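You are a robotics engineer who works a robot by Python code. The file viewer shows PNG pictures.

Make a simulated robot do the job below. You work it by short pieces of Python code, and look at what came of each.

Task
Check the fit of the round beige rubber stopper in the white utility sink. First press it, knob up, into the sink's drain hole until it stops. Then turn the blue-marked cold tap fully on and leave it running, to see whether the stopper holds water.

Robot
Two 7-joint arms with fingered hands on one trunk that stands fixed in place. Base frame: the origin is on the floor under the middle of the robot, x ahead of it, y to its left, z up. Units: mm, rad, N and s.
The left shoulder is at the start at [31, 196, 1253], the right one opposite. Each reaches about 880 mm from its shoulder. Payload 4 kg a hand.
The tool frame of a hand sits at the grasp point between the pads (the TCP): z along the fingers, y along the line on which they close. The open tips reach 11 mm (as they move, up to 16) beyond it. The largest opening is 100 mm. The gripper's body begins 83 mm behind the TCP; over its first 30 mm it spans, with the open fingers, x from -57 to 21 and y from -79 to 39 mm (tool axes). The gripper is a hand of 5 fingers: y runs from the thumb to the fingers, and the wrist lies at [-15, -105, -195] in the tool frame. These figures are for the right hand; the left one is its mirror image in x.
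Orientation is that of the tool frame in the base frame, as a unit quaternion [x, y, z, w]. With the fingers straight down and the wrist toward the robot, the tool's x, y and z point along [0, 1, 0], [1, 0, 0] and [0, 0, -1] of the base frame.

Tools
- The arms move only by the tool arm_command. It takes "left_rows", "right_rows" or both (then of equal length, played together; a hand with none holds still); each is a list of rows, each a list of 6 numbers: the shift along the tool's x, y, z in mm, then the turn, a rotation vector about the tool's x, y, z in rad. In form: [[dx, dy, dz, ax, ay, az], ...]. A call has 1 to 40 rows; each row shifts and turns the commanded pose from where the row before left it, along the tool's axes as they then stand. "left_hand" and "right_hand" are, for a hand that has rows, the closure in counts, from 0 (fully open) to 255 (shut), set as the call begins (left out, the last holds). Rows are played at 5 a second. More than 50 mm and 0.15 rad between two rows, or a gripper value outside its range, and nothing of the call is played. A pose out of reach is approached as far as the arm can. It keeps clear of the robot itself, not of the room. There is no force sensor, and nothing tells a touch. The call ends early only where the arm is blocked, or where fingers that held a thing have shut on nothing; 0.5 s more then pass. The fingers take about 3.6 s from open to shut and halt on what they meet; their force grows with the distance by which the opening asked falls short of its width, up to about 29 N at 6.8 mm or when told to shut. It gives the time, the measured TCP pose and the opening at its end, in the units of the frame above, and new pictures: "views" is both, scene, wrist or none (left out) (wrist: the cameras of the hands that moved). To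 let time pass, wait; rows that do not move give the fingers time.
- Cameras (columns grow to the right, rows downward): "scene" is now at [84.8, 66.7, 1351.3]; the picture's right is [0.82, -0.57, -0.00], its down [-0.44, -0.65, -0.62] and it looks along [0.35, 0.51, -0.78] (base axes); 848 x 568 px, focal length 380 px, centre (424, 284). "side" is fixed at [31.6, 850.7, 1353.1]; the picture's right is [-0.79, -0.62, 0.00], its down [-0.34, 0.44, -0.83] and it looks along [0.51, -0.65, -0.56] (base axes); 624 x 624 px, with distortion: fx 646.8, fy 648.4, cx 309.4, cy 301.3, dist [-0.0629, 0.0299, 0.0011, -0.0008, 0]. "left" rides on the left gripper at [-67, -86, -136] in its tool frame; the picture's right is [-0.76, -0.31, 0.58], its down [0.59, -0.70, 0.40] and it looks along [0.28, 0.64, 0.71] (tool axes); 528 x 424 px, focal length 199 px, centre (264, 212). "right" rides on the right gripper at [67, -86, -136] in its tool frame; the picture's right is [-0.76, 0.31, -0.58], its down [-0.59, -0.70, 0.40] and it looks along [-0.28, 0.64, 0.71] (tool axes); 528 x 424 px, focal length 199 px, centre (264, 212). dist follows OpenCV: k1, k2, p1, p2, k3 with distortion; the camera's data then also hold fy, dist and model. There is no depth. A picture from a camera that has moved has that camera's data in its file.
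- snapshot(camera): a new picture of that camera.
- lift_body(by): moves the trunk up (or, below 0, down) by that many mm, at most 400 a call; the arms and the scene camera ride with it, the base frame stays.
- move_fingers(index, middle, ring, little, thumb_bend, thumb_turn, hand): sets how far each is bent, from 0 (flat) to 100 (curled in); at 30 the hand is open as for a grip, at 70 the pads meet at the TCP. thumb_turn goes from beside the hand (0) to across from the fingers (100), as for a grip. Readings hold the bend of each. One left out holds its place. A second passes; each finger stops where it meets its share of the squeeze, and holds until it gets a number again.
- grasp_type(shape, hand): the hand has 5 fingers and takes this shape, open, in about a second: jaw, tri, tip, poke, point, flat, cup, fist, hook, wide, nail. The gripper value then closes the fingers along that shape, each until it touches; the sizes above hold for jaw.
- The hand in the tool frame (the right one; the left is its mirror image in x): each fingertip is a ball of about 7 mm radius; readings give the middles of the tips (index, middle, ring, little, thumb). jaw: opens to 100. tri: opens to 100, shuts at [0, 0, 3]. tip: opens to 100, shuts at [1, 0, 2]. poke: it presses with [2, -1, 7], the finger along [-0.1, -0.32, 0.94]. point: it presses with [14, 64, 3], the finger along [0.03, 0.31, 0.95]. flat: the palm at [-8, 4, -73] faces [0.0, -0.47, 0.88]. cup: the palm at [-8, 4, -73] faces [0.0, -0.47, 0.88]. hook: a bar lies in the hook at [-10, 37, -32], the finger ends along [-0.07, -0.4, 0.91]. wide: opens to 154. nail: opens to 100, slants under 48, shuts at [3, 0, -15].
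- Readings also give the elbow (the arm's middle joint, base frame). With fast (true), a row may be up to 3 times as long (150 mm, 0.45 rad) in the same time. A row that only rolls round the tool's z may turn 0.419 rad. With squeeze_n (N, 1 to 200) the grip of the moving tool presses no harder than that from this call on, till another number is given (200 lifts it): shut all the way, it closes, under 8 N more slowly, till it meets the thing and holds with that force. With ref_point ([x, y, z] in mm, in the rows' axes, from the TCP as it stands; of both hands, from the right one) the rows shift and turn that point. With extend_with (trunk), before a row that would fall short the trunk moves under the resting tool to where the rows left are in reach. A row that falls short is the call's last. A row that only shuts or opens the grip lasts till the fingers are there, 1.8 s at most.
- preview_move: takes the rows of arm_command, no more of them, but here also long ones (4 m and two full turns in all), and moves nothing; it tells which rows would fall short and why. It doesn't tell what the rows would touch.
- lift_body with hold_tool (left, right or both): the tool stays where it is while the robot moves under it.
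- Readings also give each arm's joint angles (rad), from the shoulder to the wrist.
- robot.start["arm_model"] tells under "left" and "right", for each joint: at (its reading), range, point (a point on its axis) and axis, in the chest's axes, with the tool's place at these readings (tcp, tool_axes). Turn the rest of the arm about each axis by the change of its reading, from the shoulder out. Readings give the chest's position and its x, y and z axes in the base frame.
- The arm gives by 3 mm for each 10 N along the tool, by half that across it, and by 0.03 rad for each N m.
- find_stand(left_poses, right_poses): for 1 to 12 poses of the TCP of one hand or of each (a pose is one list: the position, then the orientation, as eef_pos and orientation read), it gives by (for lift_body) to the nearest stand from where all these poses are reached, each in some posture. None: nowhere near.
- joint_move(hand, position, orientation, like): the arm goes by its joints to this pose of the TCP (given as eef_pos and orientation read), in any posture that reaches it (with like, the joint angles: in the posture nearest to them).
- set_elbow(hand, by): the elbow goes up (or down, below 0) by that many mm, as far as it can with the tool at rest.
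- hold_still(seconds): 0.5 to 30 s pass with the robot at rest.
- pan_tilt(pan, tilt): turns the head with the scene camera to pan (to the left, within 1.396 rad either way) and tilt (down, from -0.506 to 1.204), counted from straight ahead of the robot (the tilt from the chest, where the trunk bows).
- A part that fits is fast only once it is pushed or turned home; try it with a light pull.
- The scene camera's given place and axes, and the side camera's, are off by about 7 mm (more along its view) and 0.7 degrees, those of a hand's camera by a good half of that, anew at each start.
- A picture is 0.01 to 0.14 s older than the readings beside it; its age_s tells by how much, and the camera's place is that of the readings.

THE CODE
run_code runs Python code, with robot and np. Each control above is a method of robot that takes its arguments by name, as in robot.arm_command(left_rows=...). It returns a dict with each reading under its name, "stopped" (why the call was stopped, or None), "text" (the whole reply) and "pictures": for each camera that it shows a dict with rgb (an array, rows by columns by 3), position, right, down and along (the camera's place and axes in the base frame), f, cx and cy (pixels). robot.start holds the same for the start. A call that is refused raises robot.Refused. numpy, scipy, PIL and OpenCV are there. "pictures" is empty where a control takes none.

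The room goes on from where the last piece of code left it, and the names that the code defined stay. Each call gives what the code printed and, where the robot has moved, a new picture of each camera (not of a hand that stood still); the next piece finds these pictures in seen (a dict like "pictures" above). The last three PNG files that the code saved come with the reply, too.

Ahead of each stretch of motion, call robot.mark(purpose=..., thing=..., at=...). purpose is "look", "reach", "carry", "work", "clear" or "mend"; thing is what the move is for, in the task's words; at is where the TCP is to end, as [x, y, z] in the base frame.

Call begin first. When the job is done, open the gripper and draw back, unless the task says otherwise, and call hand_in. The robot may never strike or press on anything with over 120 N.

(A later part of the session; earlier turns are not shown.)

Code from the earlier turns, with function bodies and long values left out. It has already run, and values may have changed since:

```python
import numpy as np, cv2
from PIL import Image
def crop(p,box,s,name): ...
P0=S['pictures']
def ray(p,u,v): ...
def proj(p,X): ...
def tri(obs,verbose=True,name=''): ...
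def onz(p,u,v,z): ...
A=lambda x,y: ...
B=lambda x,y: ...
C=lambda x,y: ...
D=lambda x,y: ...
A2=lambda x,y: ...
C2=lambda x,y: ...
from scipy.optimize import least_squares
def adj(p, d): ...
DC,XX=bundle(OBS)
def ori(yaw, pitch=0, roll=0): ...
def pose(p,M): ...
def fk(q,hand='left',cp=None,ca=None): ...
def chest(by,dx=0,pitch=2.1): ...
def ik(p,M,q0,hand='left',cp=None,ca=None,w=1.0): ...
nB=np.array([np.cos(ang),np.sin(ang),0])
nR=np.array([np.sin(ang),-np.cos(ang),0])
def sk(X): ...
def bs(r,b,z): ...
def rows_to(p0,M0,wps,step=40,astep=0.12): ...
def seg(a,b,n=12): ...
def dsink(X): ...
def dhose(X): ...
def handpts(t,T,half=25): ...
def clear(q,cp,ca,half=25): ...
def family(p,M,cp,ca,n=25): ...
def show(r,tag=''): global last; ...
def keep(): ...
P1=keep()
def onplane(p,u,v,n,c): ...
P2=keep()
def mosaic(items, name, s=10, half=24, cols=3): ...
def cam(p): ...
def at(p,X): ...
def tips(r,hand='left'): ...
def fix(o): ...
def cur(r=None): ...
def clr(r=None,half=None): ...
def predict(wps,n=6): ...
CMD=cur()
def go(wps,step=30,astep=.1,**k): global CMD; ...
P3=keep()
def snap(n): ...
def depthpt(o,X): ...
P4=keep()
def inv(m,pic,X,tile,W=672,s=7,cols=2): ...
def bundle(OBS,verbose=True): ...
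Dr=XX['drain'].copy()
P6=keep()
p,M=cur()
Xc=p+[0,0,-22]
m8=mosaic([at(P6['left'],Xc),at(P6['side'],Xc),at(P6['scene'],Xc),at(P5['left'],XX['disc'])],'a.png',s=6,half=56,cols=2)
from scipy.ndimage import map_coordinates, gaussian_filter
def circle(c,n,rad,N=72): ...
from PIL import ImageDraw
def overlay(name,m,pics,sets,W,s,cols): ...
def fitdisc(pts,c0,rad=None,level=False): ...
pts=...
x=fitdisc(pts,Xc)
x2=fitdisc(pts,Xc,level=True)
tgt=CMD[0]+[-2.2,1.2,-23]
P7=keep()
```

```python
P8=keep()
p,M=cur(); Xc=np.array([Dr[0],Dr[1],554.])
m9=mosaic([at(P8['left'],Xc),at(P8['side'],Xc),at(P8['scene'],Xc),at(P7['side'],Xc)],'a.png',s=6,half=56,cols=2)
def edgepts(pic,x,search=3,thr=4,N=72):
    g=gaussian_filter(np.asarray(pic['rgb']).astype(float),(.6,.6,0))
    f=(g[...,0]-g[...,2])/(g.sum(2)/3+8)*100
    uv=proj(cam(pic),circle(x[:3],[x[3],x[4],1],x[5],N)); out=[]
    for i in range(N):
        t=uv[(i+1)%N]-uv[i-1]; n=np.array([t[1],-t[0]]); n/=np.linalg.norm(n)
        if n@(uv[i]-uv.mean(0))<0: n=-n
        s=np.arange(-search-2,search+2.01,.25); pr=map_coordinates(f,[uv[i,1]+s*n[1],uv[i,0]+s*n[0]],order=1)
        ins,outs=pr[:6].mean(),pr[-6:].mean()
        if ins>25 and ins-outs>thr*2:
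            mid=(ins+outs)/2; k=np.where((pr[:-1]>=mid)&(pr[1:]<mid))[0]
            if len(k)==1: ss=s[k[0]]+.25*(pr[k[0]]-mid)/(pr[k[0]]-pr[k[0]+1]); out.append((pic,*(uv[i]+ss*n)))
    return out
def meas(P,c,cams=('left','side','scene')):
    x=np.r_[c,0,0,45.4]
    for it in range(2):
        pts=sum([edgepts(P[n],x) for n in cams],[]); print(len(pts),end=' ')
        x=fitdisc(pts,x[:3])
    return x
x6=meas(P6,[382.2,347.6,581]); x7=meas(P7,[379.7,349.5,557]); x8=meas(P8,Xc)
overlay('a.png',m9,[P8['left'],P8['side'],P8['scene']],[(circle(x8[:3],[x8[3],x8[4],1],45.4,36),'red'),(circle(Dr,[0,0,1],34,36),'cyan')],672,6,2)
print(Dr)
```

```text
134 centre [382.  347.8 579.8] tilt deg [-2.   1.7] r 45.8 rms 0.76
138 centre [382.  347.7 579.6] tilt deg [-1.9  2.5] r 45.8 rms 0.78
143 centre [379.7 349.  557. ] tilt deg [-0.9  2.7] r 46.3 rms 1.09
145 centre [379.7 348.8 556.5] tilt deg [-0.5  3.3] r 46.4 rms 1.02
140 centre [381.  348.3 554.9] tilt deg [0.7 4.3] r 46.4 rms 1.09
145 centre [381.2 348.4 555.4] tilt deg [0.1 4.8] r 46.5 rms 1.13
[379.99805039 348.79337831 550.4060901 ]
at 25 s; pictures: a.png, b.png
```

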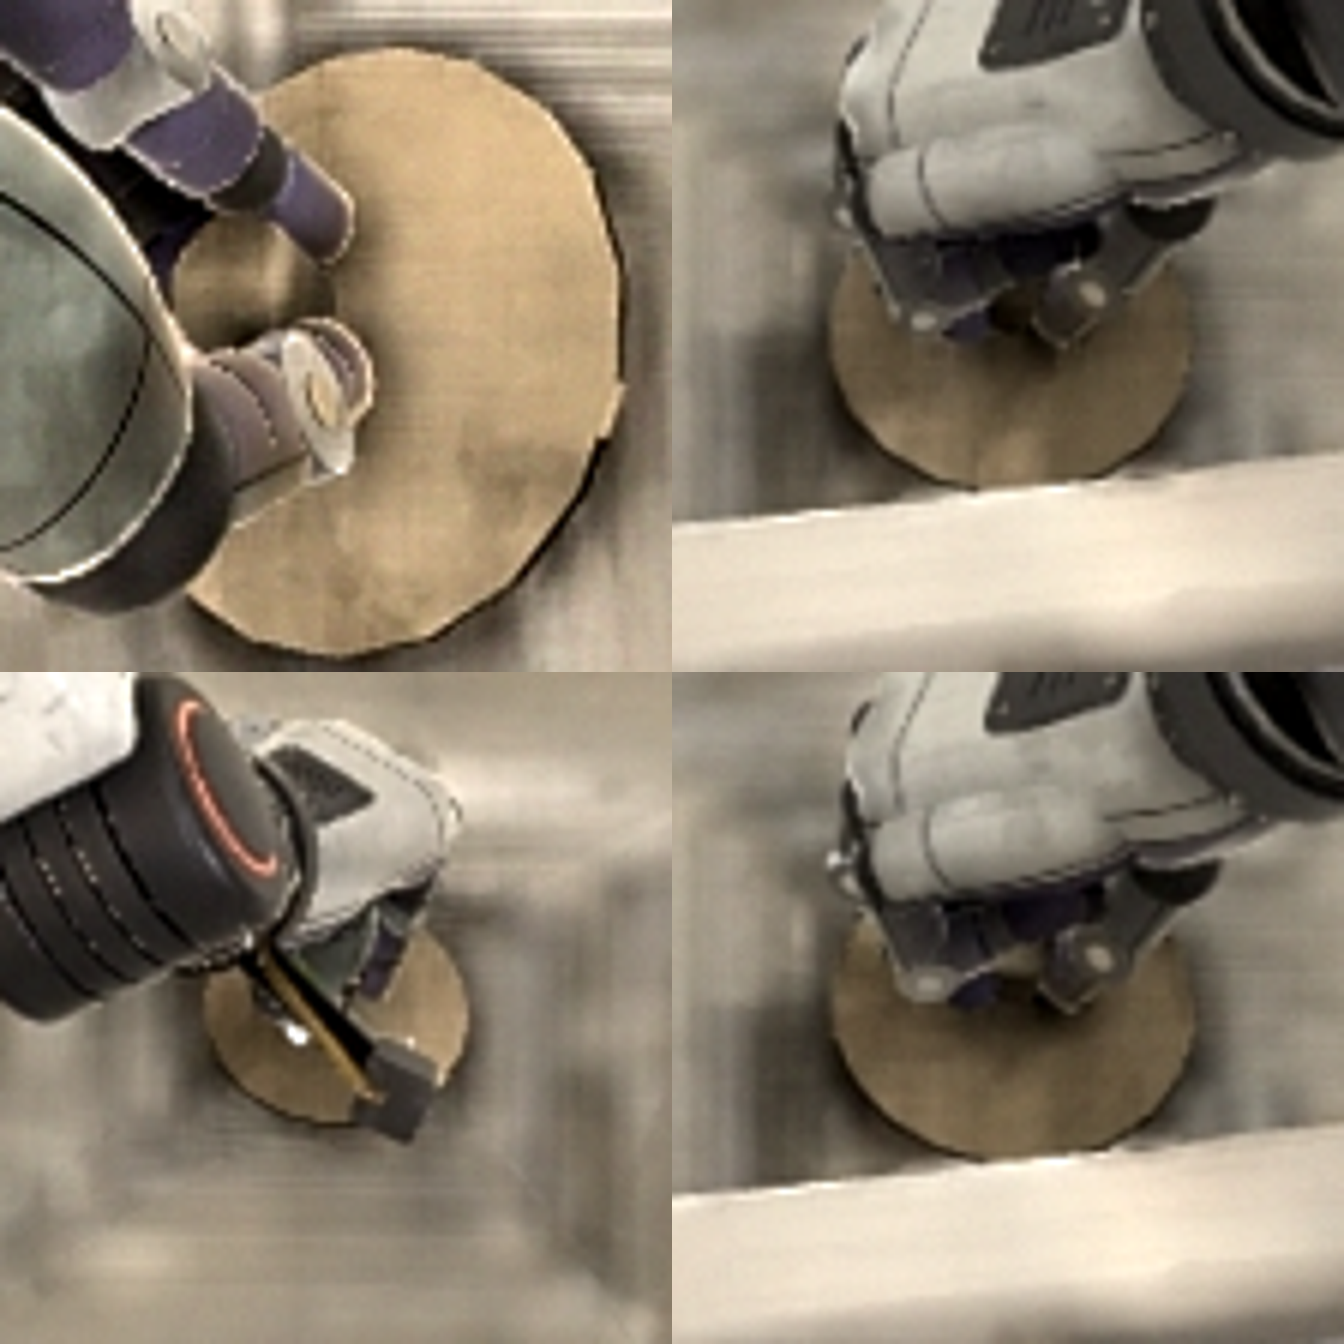

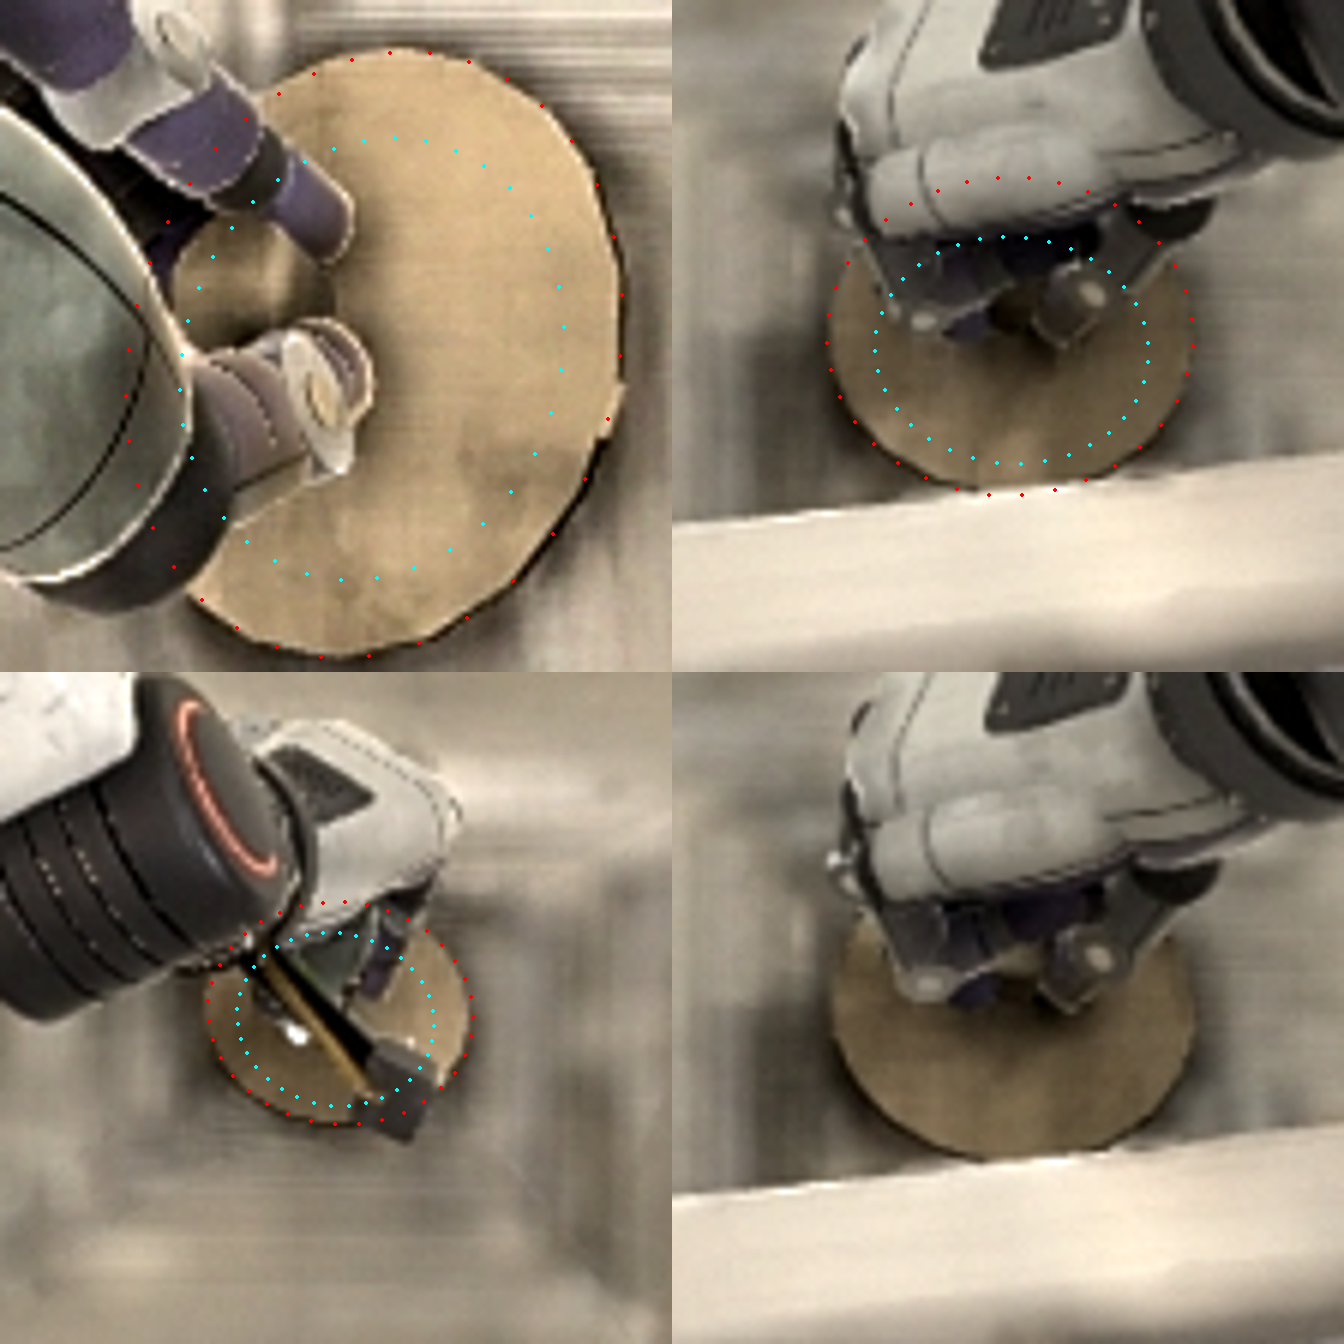

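```python
r=go([(CMD[0]+[-0.7,-0.7,-5],ori(18))],step=2)
```

```text
t 25.5 stop None pos [380.5 348.3 572.5] sk [  1.  -0. 572.] yaw 18.6 z [ 0.011  0.002 -1.   ] w 8.6
   q [1.058, 1.096, -2.117, 1.796, -0.138, -0.873, 2.187] elbow [-239.  -34. 1025.] chest [27.6, -1.0, 1142.6] [0.9958, -0.0002, -0.0911] R [536.9, 62.1, 1008.9]
   bend [69.0, 69.0, 100.0, 100.0, 66.0, 100.0] tips [[-8.2, 9.5, 3.0], [8.8, 9.9, 3.0], [22.7, -18.8, -55.0], [32.3, -17.9, -61.2], [-0.4, -12.6, 1.7]]
   err [ 3.4 -1.  11.5] [ 0.1  -0.64  0.55]
   clr {'cam': (109, 137), 'fing': (153, 91), 'knuck': (147, 51), 'thumb': (189, 121), 'base': (150, 80), 'wrist': (129, 99), 'fore': (44, 137), 'upper': (106, 246)}
at 26 s; pictures: scene, side
```

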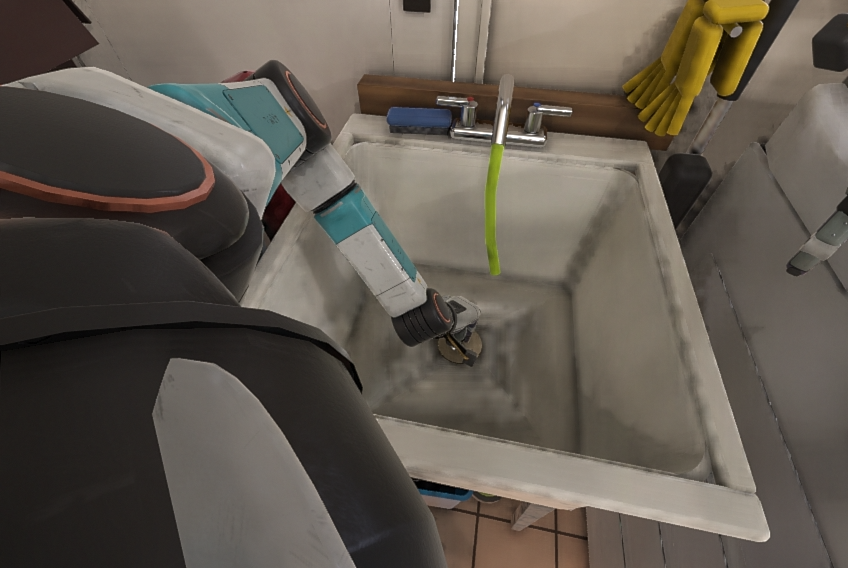

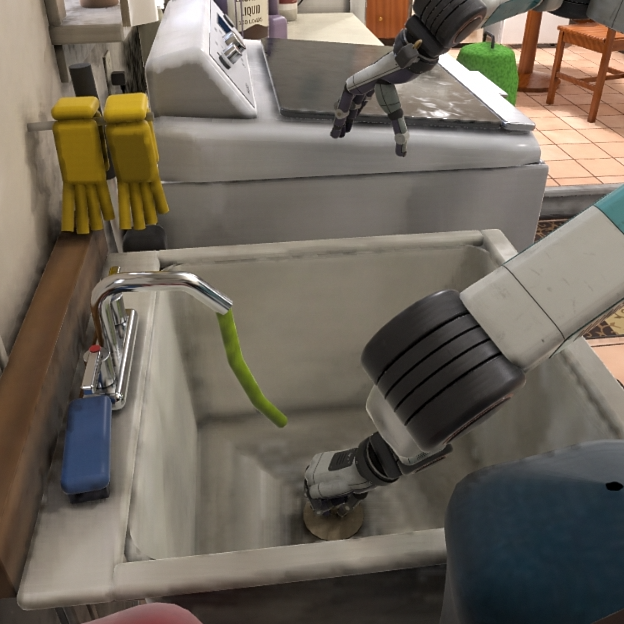

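```python
P9=keep(); P9['left']=snap('left')
r=go([(CMD[0]+[1.2,1.2,15.5],ori(18))],step=4)
P10={n:snap(n) for n in ('left','side','scene')}
m10=mosaic([at(P9['left'],Xc),at(P9['side'],Xc),at(P10['left'],Xc),at(P10['side'],Xc)],'a.png',s=6,half=56,cols=2)
x9=meas(P9,Xc); x10=meas(P10,Xc)
```

```text
t 26.8 stop None pos [378.  348.1 574.7] sk [ -1.  -2. 575.] yaw 18.2 z [ 0.    -0.003 -1.   ] w 8.2
   q [1.061, 1.108, -2.112, 1.813, -0.126, -0.866, 2.166] elbow [-240.  -34. 1033.] chest [28.9, 0.2, 1142.2] [0.9956, 0.0016, -0.0933] R [537.1, 63.3, 1008.2]
   bend [68.0, 67.0, 100.0, 100.0, 66.0, 100.0] tips [[-7.8, 9.0, 2.9], [8.5, 10.8, 1.8], [22.7, -18.8, -55.0], [32.3, -17.9, -61.2], [-1.2, -11.5, 2.1]]
   err [-0.3 -2.4 -1.8] [-0.16 -0.03  0.23]
   clr {'cam': (108, 139), 'fing': (155, 91), 'knuck': (149, 52), 'thumb': (188, 122), 'base': (149, 82), 'wrist': (129, 101), 'fore': (42, 138), 'upper': (107, 249)}
146 centre [380.9 348.6 555.1] tilt deg [0.6 4.2] r 46.2 rms 1.15
148 centre [381.  348.7 555.3] tilt deg [0.3 4.5] r 46.3 rms 1.22
143 centre [379.2 348.2 557.1] tilt deg [-0.6  4.6] r 46.4 rms 0.88
145 centre [379.2 348.3 557.5] tilt deg [-0.7  5.1] r 46.5 rms 1.01
at 27 s; pictures: scene, side, a.png
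```

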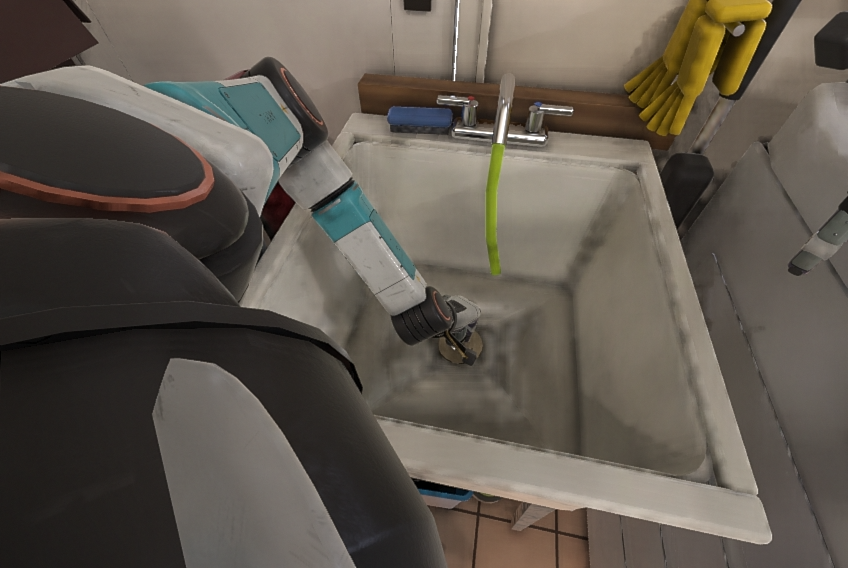

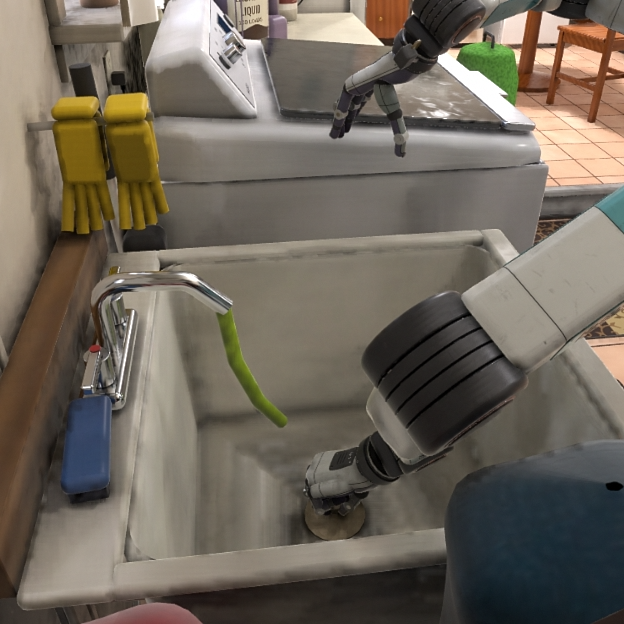

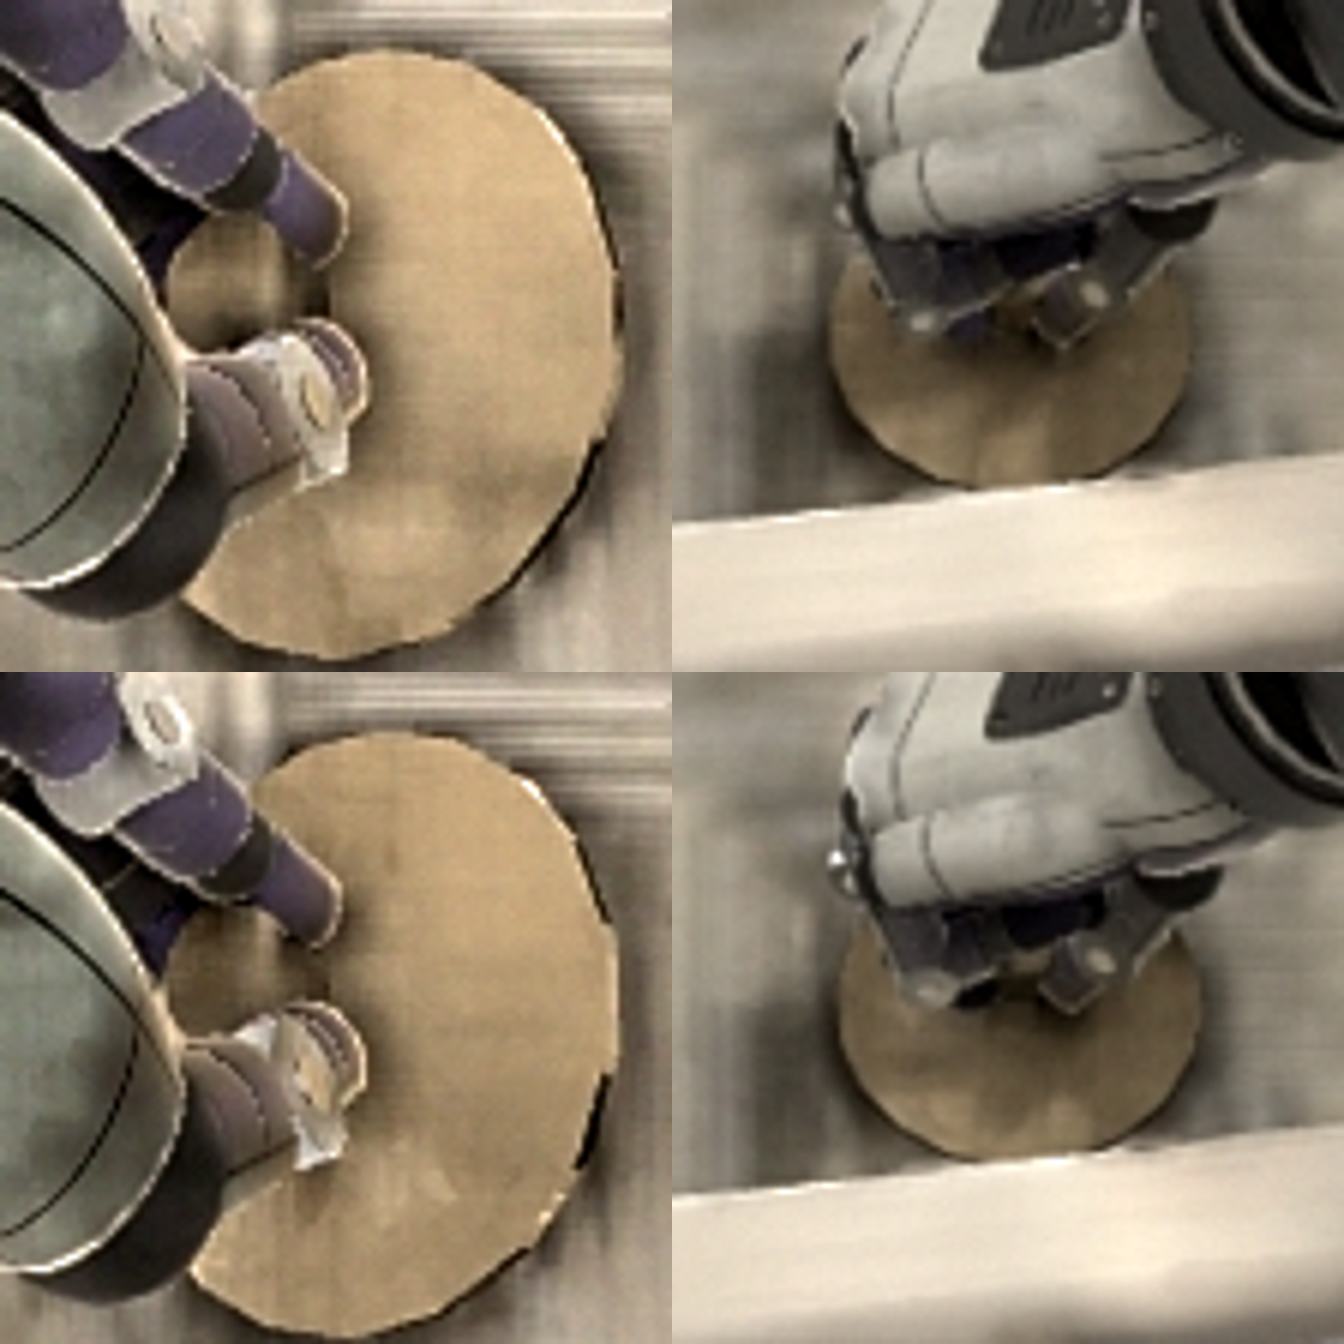

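```python
def ortho(pic,c,half,z,res=1.0):
    g=np.arange(-half,half+1e-6,res); rr,bb=np.meshgrid(g,-g)
    X=np.array([c[0],c[1],0])+rr.reshape(-1,1)*nR+bb.reshape(-1,1)*nB+[0,0,z]
    uv=proj(cam(pic),X); a=np.asarray(pic['rgb']).astype(float)
    return np.stack([map_coordinates(a[...,k],[uv[:,1],uv[:,0]],order=3,mode='nearest') for k in range(3)],-1).reshape(len(g),len(g),3)
def hp(a):
    g=np.log(a.mean(2).clip(1)+5); g=gaussian_filter(g,1.5)-gaussian_filter(g,6); g=g[4:-4,4:-4]; return (g-g.mean())/g.std()
def sweep(pa,pb,c,half,zs=np.arange(526,566,2.)):
    sc_=[np.mean(hp(ortho(pa,c,half,z,2))*hp(ortho(pb,c,half,z,2))) for z in zs]
    i=int(np.argmax(sc_)); return float(zs[i]),round(float(sc_[i]),2)
for rb in [(0,85),(85,0),(100,80),(0,-85),(110,-90),(60,140),(-70,100)]:
    c=bs(*rb,0)
    print(rb,sweep(P0['side'],P0['scene'],c,44),sweep(P0['side'],P0['left'],c,44),sweep(P1['side'],P1['left'],c,44),sweep(P0['scene'],P0['left'],c,44),sweep(P2['side'],P2['left'],c,44))
print('corner',sweep(P10['side'],P10['scene'],bs(170,130,0),44),sweep(P10['side'],P10['left'],bs(170,130,0),44),sweep(P6['scene'],P6['left'],bs(170,130,0),44))
def sheet(ims,name,cols=3):
    h,w=ims[0].shape[:2]; rows=(len(ims)+cols-1)//cols; out=np.zeros((h*rows,w*cols,3),np.uint8)
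    for i,a in enumerate(ims):
        lo,hi=np.percentile(a,[1,99.5]); out[(i//cols)*h:(i//cols+1)*h,(i%cols)*w:(i%cols+1)*w]=np.clip((a-lo)/(hi-lo),0,1)*255
    Image.fromarray(out).save(name)
sheet([ortho(pc,Dr,50,Dr[2],.25) for pc in (P0['side'],P0['scene'],P2['scene'],P0['left'],P1['left'],P2['left'])],'a.png')
sheet([ortho(pc,XX['disc'],70,XX['disc'][2],.35) for pc in (P0['side'],P0['scene'],P2['right'],P2['left'],P3['left'],P4['left'])],'b.png')
sheet([ortho(pc,bs(60,40,0),200,545,1) for pc in (P0['side'],P0['scene'],P0['left'],P1['left'],P6['left'],P10['left'])],'c.png')
```

```text
(0, 85) (552.0, 0.55) (544.0, 0.74) (526.0, 0.15) (548.0, 0.52) (534.0, 0.18)
(85, 0) (552.0, 0.3) (546.0, 0.52) (546.0, 0.56) (564.0, 0.33) (550.0, 0.66)
(100, 80) (554.0, 0.66) (564.0, 0.24) (548.0, 0.8) (564.0, 0.11) (550.0, 0.59)
(0, -85) (554.0, 0.56) (560.0, 0.61) (554.0, 0.67) (552.0, 0.61) (556.0, 0.37)
(110, -90) (554.0, 0.42) (564.0, 0.55) (546.0, 0.64) (552.0, 0.55) (546.0, 0.58)
(60, 140) (556.0, 0.6) (526.0, 0.38) (552.0, 0.5) (548.0, 0.66) (544.0, 0.09)
(-70, 100) (564.0, 0.15) (526.0, 0.31) (564.0, 0.2) (526.0, 0.4) (564.0, 0.35)
corner (546.0, 0.67) (546.0, 0.55) (562.0, 0.41)
at 27 s; pictures: a.png, b.png, c.png
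```

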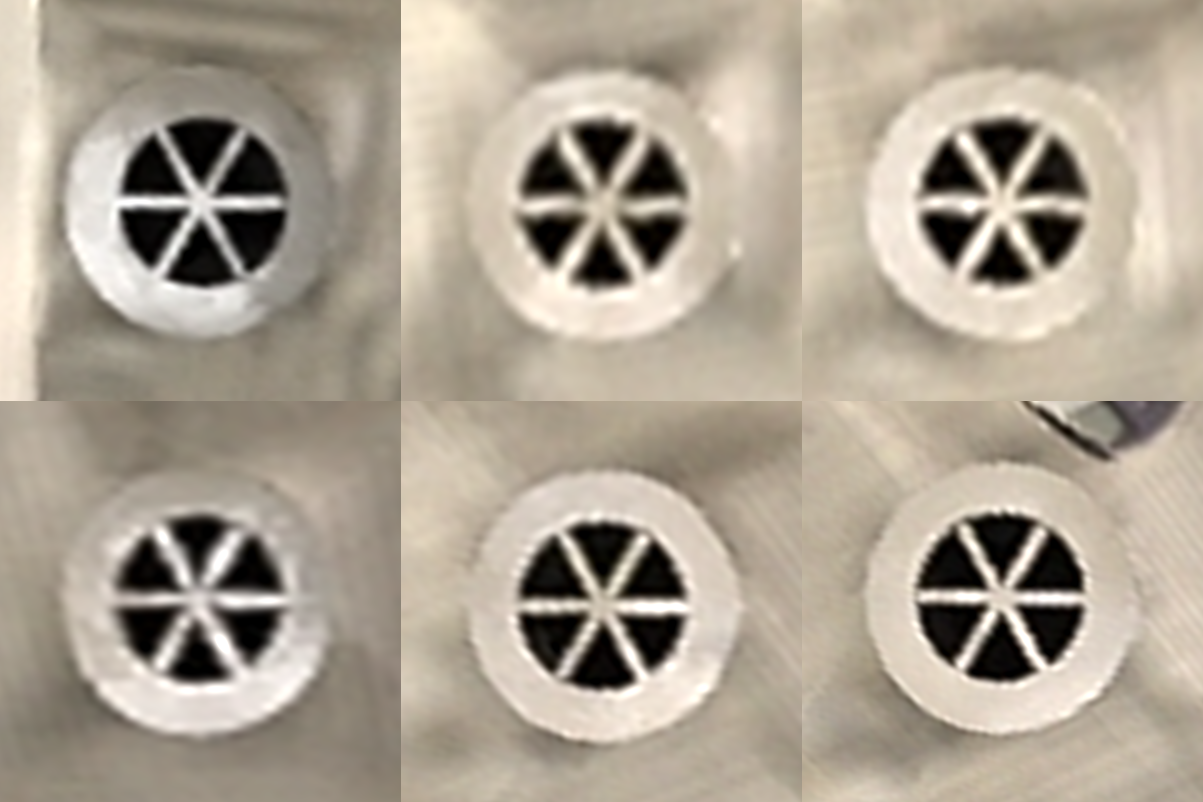

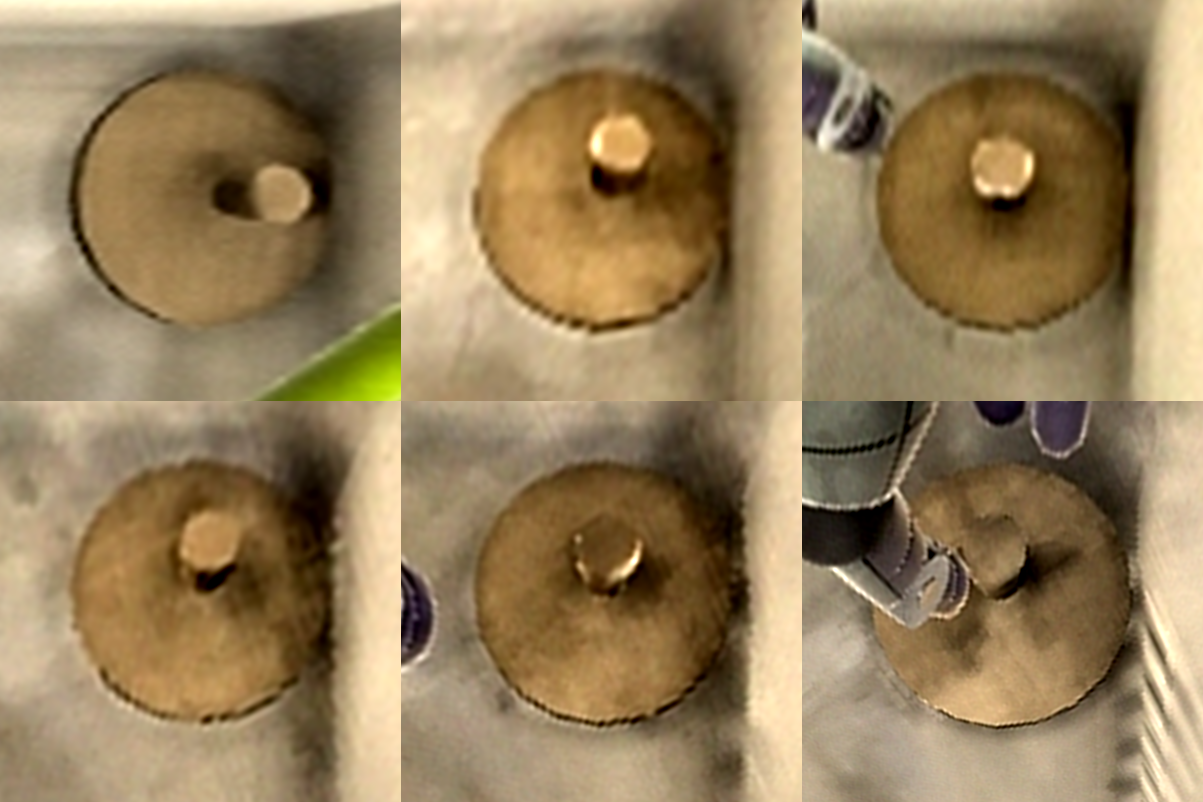

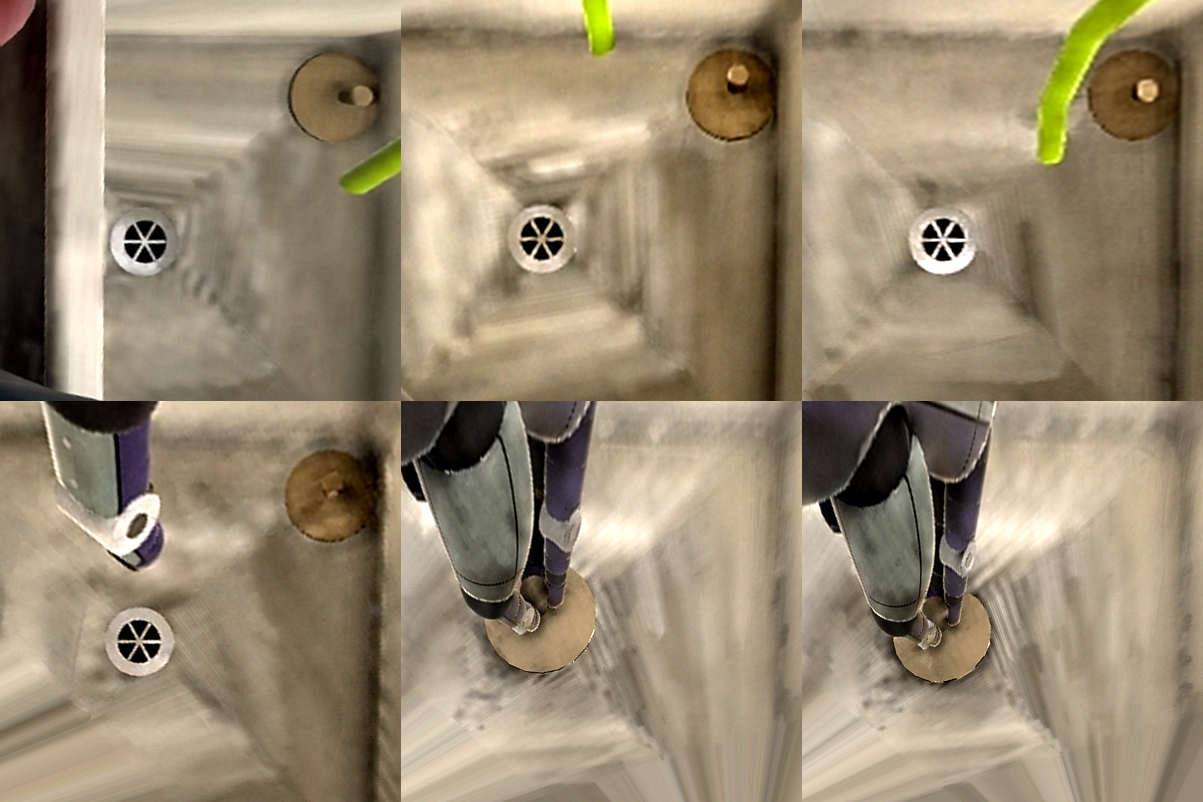

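```python
Zs=554.5
ims=[ortho(P9['left'],Dr,56,Zs,.2),ortho(P9['side'],Dr,56,Zs,.2),ortho(P4['left'],XX['disc'],56,550.3,.2),ortho(P4['side'],XX['disc'],56,550.3,.2)]
sheet(ims,'a.png',2)
im=Image.open('a.png'); d=ImageDraw.Draw(im); W=561
for i in range(4):
    cx,cy=(i%2)*W+280,(i//2)*W+280
    for t in np.linspace(0,2*np.pi,48,endpoint=False):
        u,v=cx+225*np.cos(t),cy+225*np.sin(t); d.ellipse((u-1,v-1,u+1,v+1),fill='red')
im.save('a.png')
ims=[ortho(P7['left'],Dr,56,557.3,.2),ortho(P7['side'],Dr,56,557.3,.2),ortho(P10['left'],Dr,56,556.5,.2),ortho(P10['side'],Dr,56,556.5,.2)]
sheet(ims,'b.png',2)
im=Image.open('b.png'); d=ImageDraw.Draw(im)
for i in range(4):
    cx,cy=(i%2)*W+280,(i//2)*W+280
    for t in np.linspace(0,2*np.pi,48,endpoint=False):
        u,v=cx+225*np.cos(t),cy+225*np.sin(t); d.ellipse((u-1,v-1,u+1,v+1),fill='red')
im.save('b.png')
pts=[m9(*a) for a in [(262,92),(320,62),(390,48),(462,60),(545,112),(595,185),(617,280),(614,385),(585,470),(515,575),(435,635),(340,655),(255,641),(192,598),
 (848,262),(829,330),(840,395),(885,450),(940,480),(1090,473),(1150,432),(1188,355),(1180,290),(1160,258),
 (213,965),(203,1010),(220,1062),(265,1103),(330,1122),(450,1072),(468,1020),(455,965),(425,930)]]
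fitdisc(pts,Xc); fitdisc(pts,Xc,level=True)
```

```text
centre [381.3 349.2 556.6] tilt deg [-1.2  2.1] r 45.2 rms 0.4
centre [381.5 349.5 556.4] tilt deg [-0.  0.] r 45.4 rms 0.49
at 27 s; pictures: a.png, b.png
```

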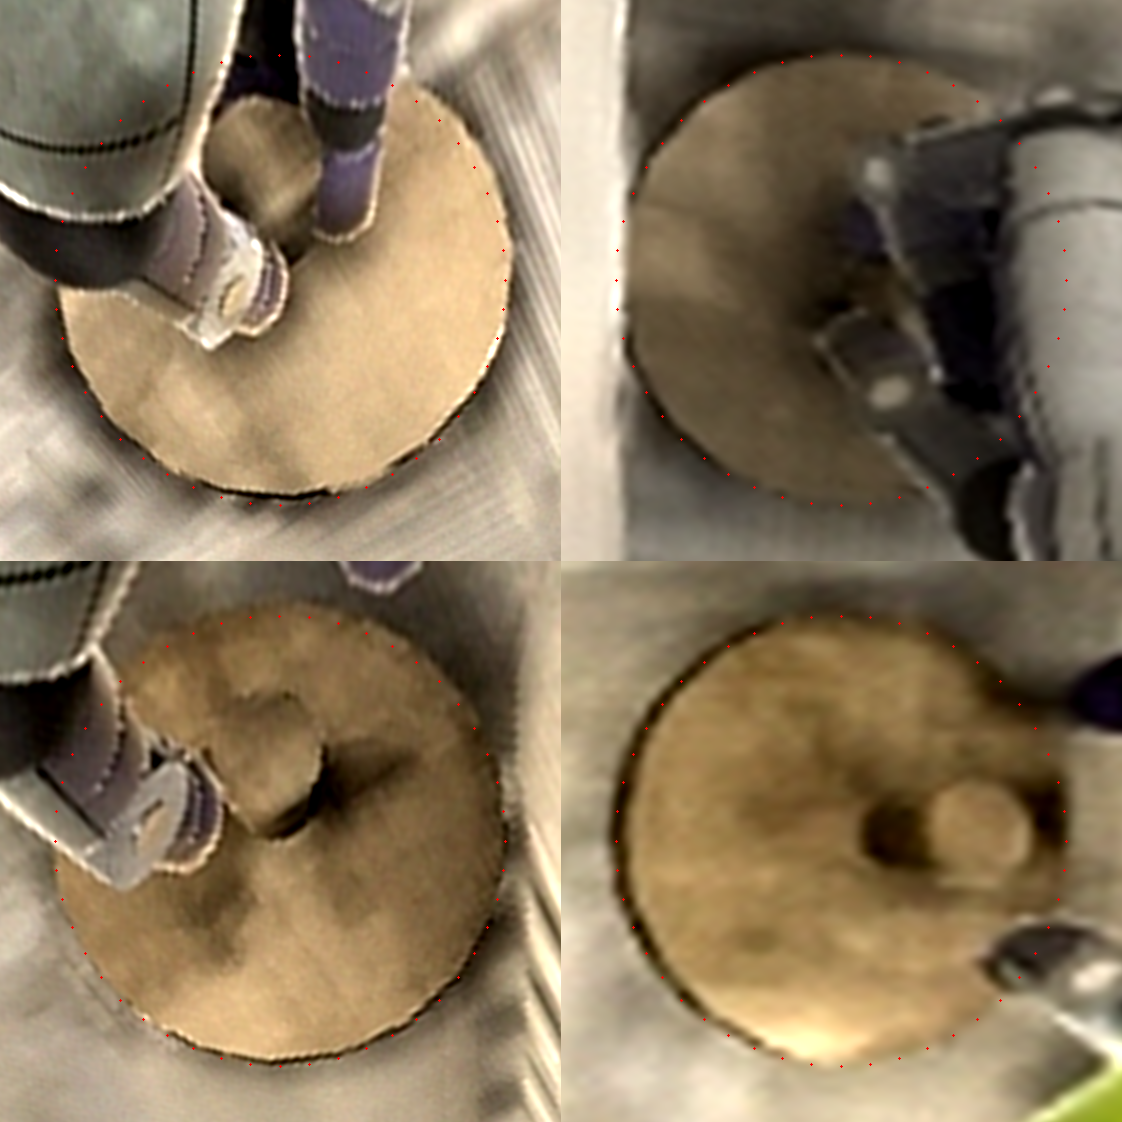

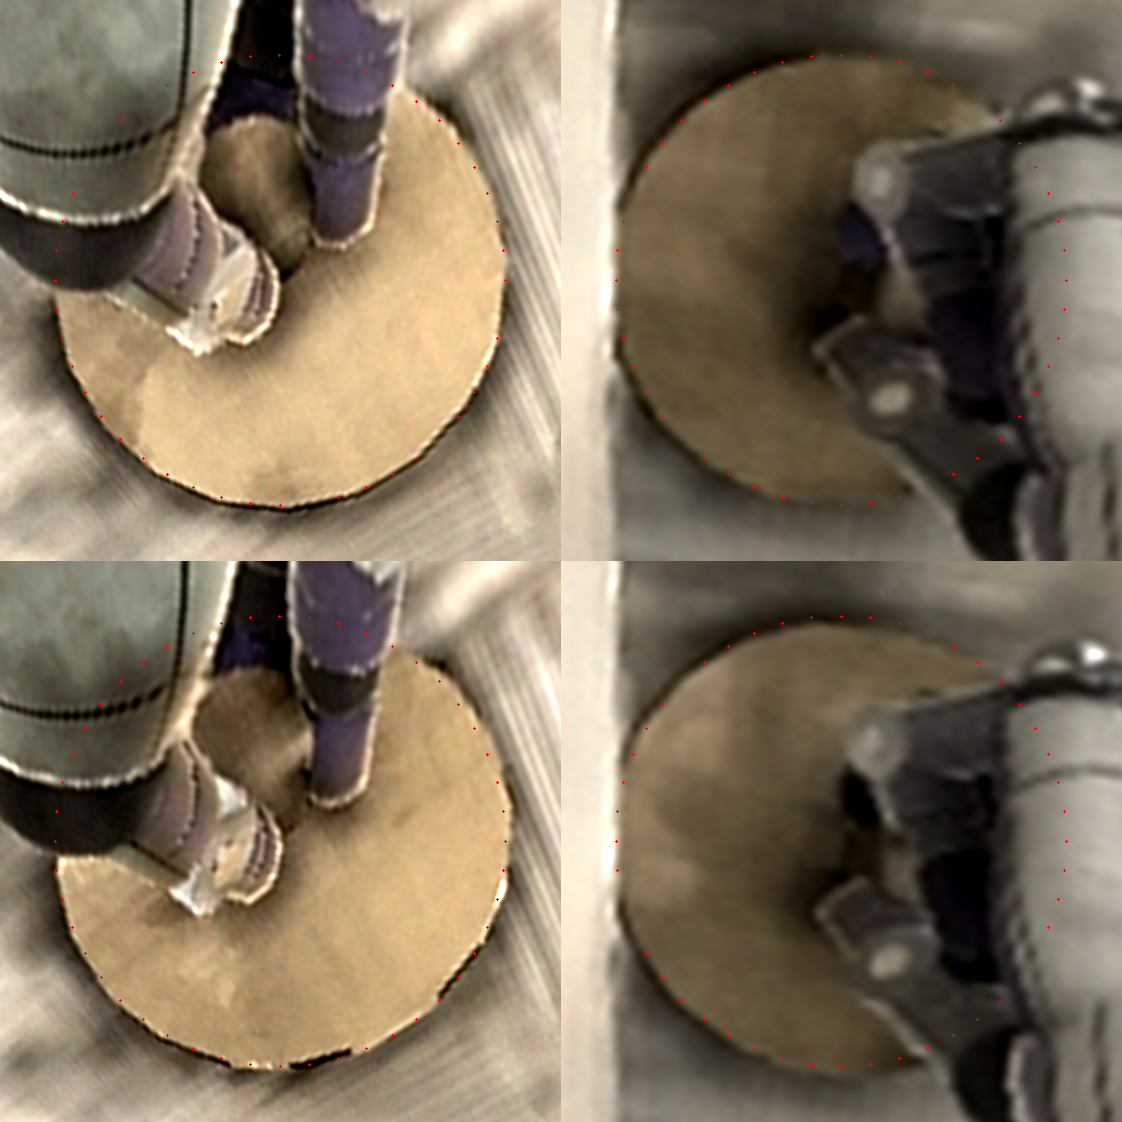

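```python
print(CMD[0])
robot.mark(purpose='work',thing='rubber stopper',at=[379.0,348.0,572.0])
c=np.array([377.8,350.3,0])
r=go([(c+[0,0,598],ori(18))],step=11)
P11={n:snap(n) for n in ('left','side','scene')}
x11=meas(P11,[379,348.5,578.5])
```

```text
[378.29805039 350.49337831 576.5       ]
 t 27.8 stop None pos [379.3 349.9 597. ] sk [ -1.   0. 597.] yaw 18.2 z [ 0.002 -0.001 -1.   ] w 8.1
   q [1.094, 1.157, -2.101, 1.883, -0.093, -0.885, 2.112] elbow [-250.  -36. 1042.] chest [29.2, 0.3, 1142.3] [0.9957, 0.0002, -0.093] R [538.0, 62.5, 1006.5]
   bend [68.0, 68.0, 100.0, 100.0, 66.0, 100.0] tips [[-7.8, 9.0, 2.9], [9.0, 9.6, 4.0], [22.7, -18.8, -55.0], [32.3, -17.9, -61.2], [-1.2, -11.5, 2.1]]
   err [ 1.5 -0.4 -1. ] [-0.07 -0.09  0.23]
   clr {'cam': (111, 138), 'fing': (155, 72), 'knuck': (149, 35), 'thumb': (191, 108), 'base': (151, 81), 'wrist': (131, 103), 'fore': (48, 143), 'upper': (120, 262)}
129 centre [380.2 348.6 576.9] tilt deg [-1.8  4.1] r 46.1 rms 0.73
134 centre [380.3 348.5 576.4] tilt deg [-2.5  5.3] r 46.1 rms 0.71
at 28 s; pictures: scene, left, side
```

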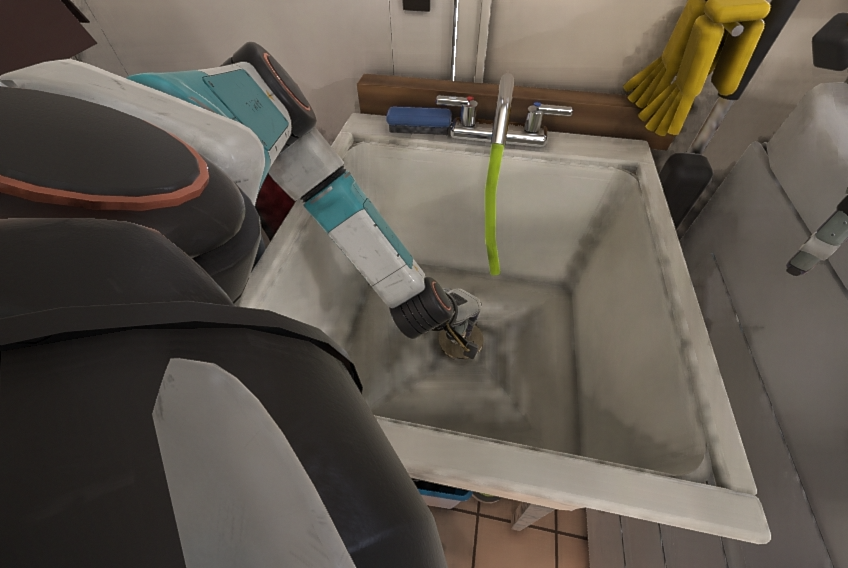

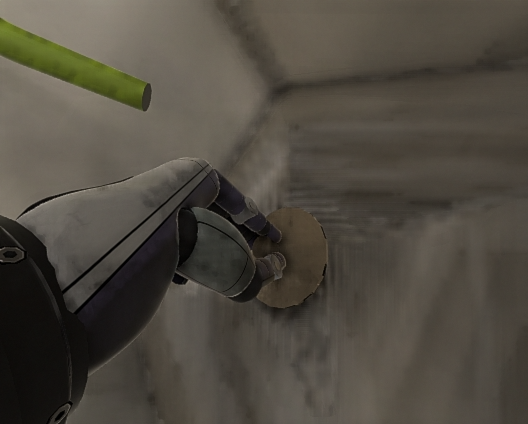

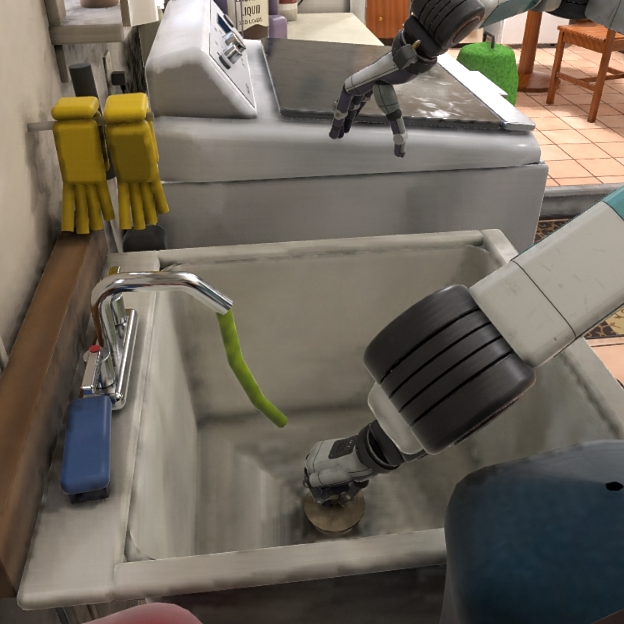

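```python
rows=rows_to(*CMD,[(c+[0,0,578],ori(18))],7)+rows_to(c+[0,0,578],ori(18),[(c+[0,0,558],ori(18))],2.5)+[[0]*6]*2
r=robot.arm_command(left_rows=rows); CMD=(c+[0,0,558],ori(18)); show(r); print(cur()[0]-CMD[0])
P12={n:snap(n) for n in ('left','side','scene')}
x12=meas(P12,Xc)
def ringsheet(items,name):
    sheet([ortho(pc,Dr,56,z,.2) for pc,z in items],name,2)
    im=Image.open(name); d=ImageDraw.Draw(im)
    for i in range(len(items)):
        cx,cy=(i%2)*561+280,(i//2)*561+280
        for t in np.linspace(0,2*np.pi,48,endpoint=False):
            u,v=cx+225*np.cos(t),cy+225*np.sin(t); d.ellipse((u-1,v-1,u+1,v+1),fill='red')
    im.save(name)
ringsheet([(P9['left'],555),(P9['side'],555),(P12['left'],555),(P12['side'],555)],'a.png')
```

```text
t 30.5 stop None pos [380.3 347.3 571.5] sk [  1.  -1. 572.] yaw 18.4 z [ 0.008  0.001 -1.   ] w 9.8
   q [1.045, 1.094, -2.103, 1.792, -0.136, -0.867, 2.18] elbow [-237.  -34. 1025.] chest [24.4, -2.1, 1144.4] [0.9959, 0.0, -0.0902] R [535.7, 61.7, 1009.2]
   bend [69.0, 70.0, 100.0, 100.0, 65.0, 100.0] tips [[-8.4, 7.3, 2.2], [9.3, 7.2, 1.8], [22.7, -18.8, -55.0], [32.3, -17.9, -61.2], [-0.3, -12.8, 2.7]]
[ 2.5 -3.  13.5]
137 centre [379.3 347.8 555.9] tilt deg [0.4 3.2] r 46.1 rms 1.05
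145 centre [379.2 347.7 555.9] tilt deg [1.2 3.8] r 46.3 rms 1.05
at 31 s; pictures: scene, left, side, a.png
```

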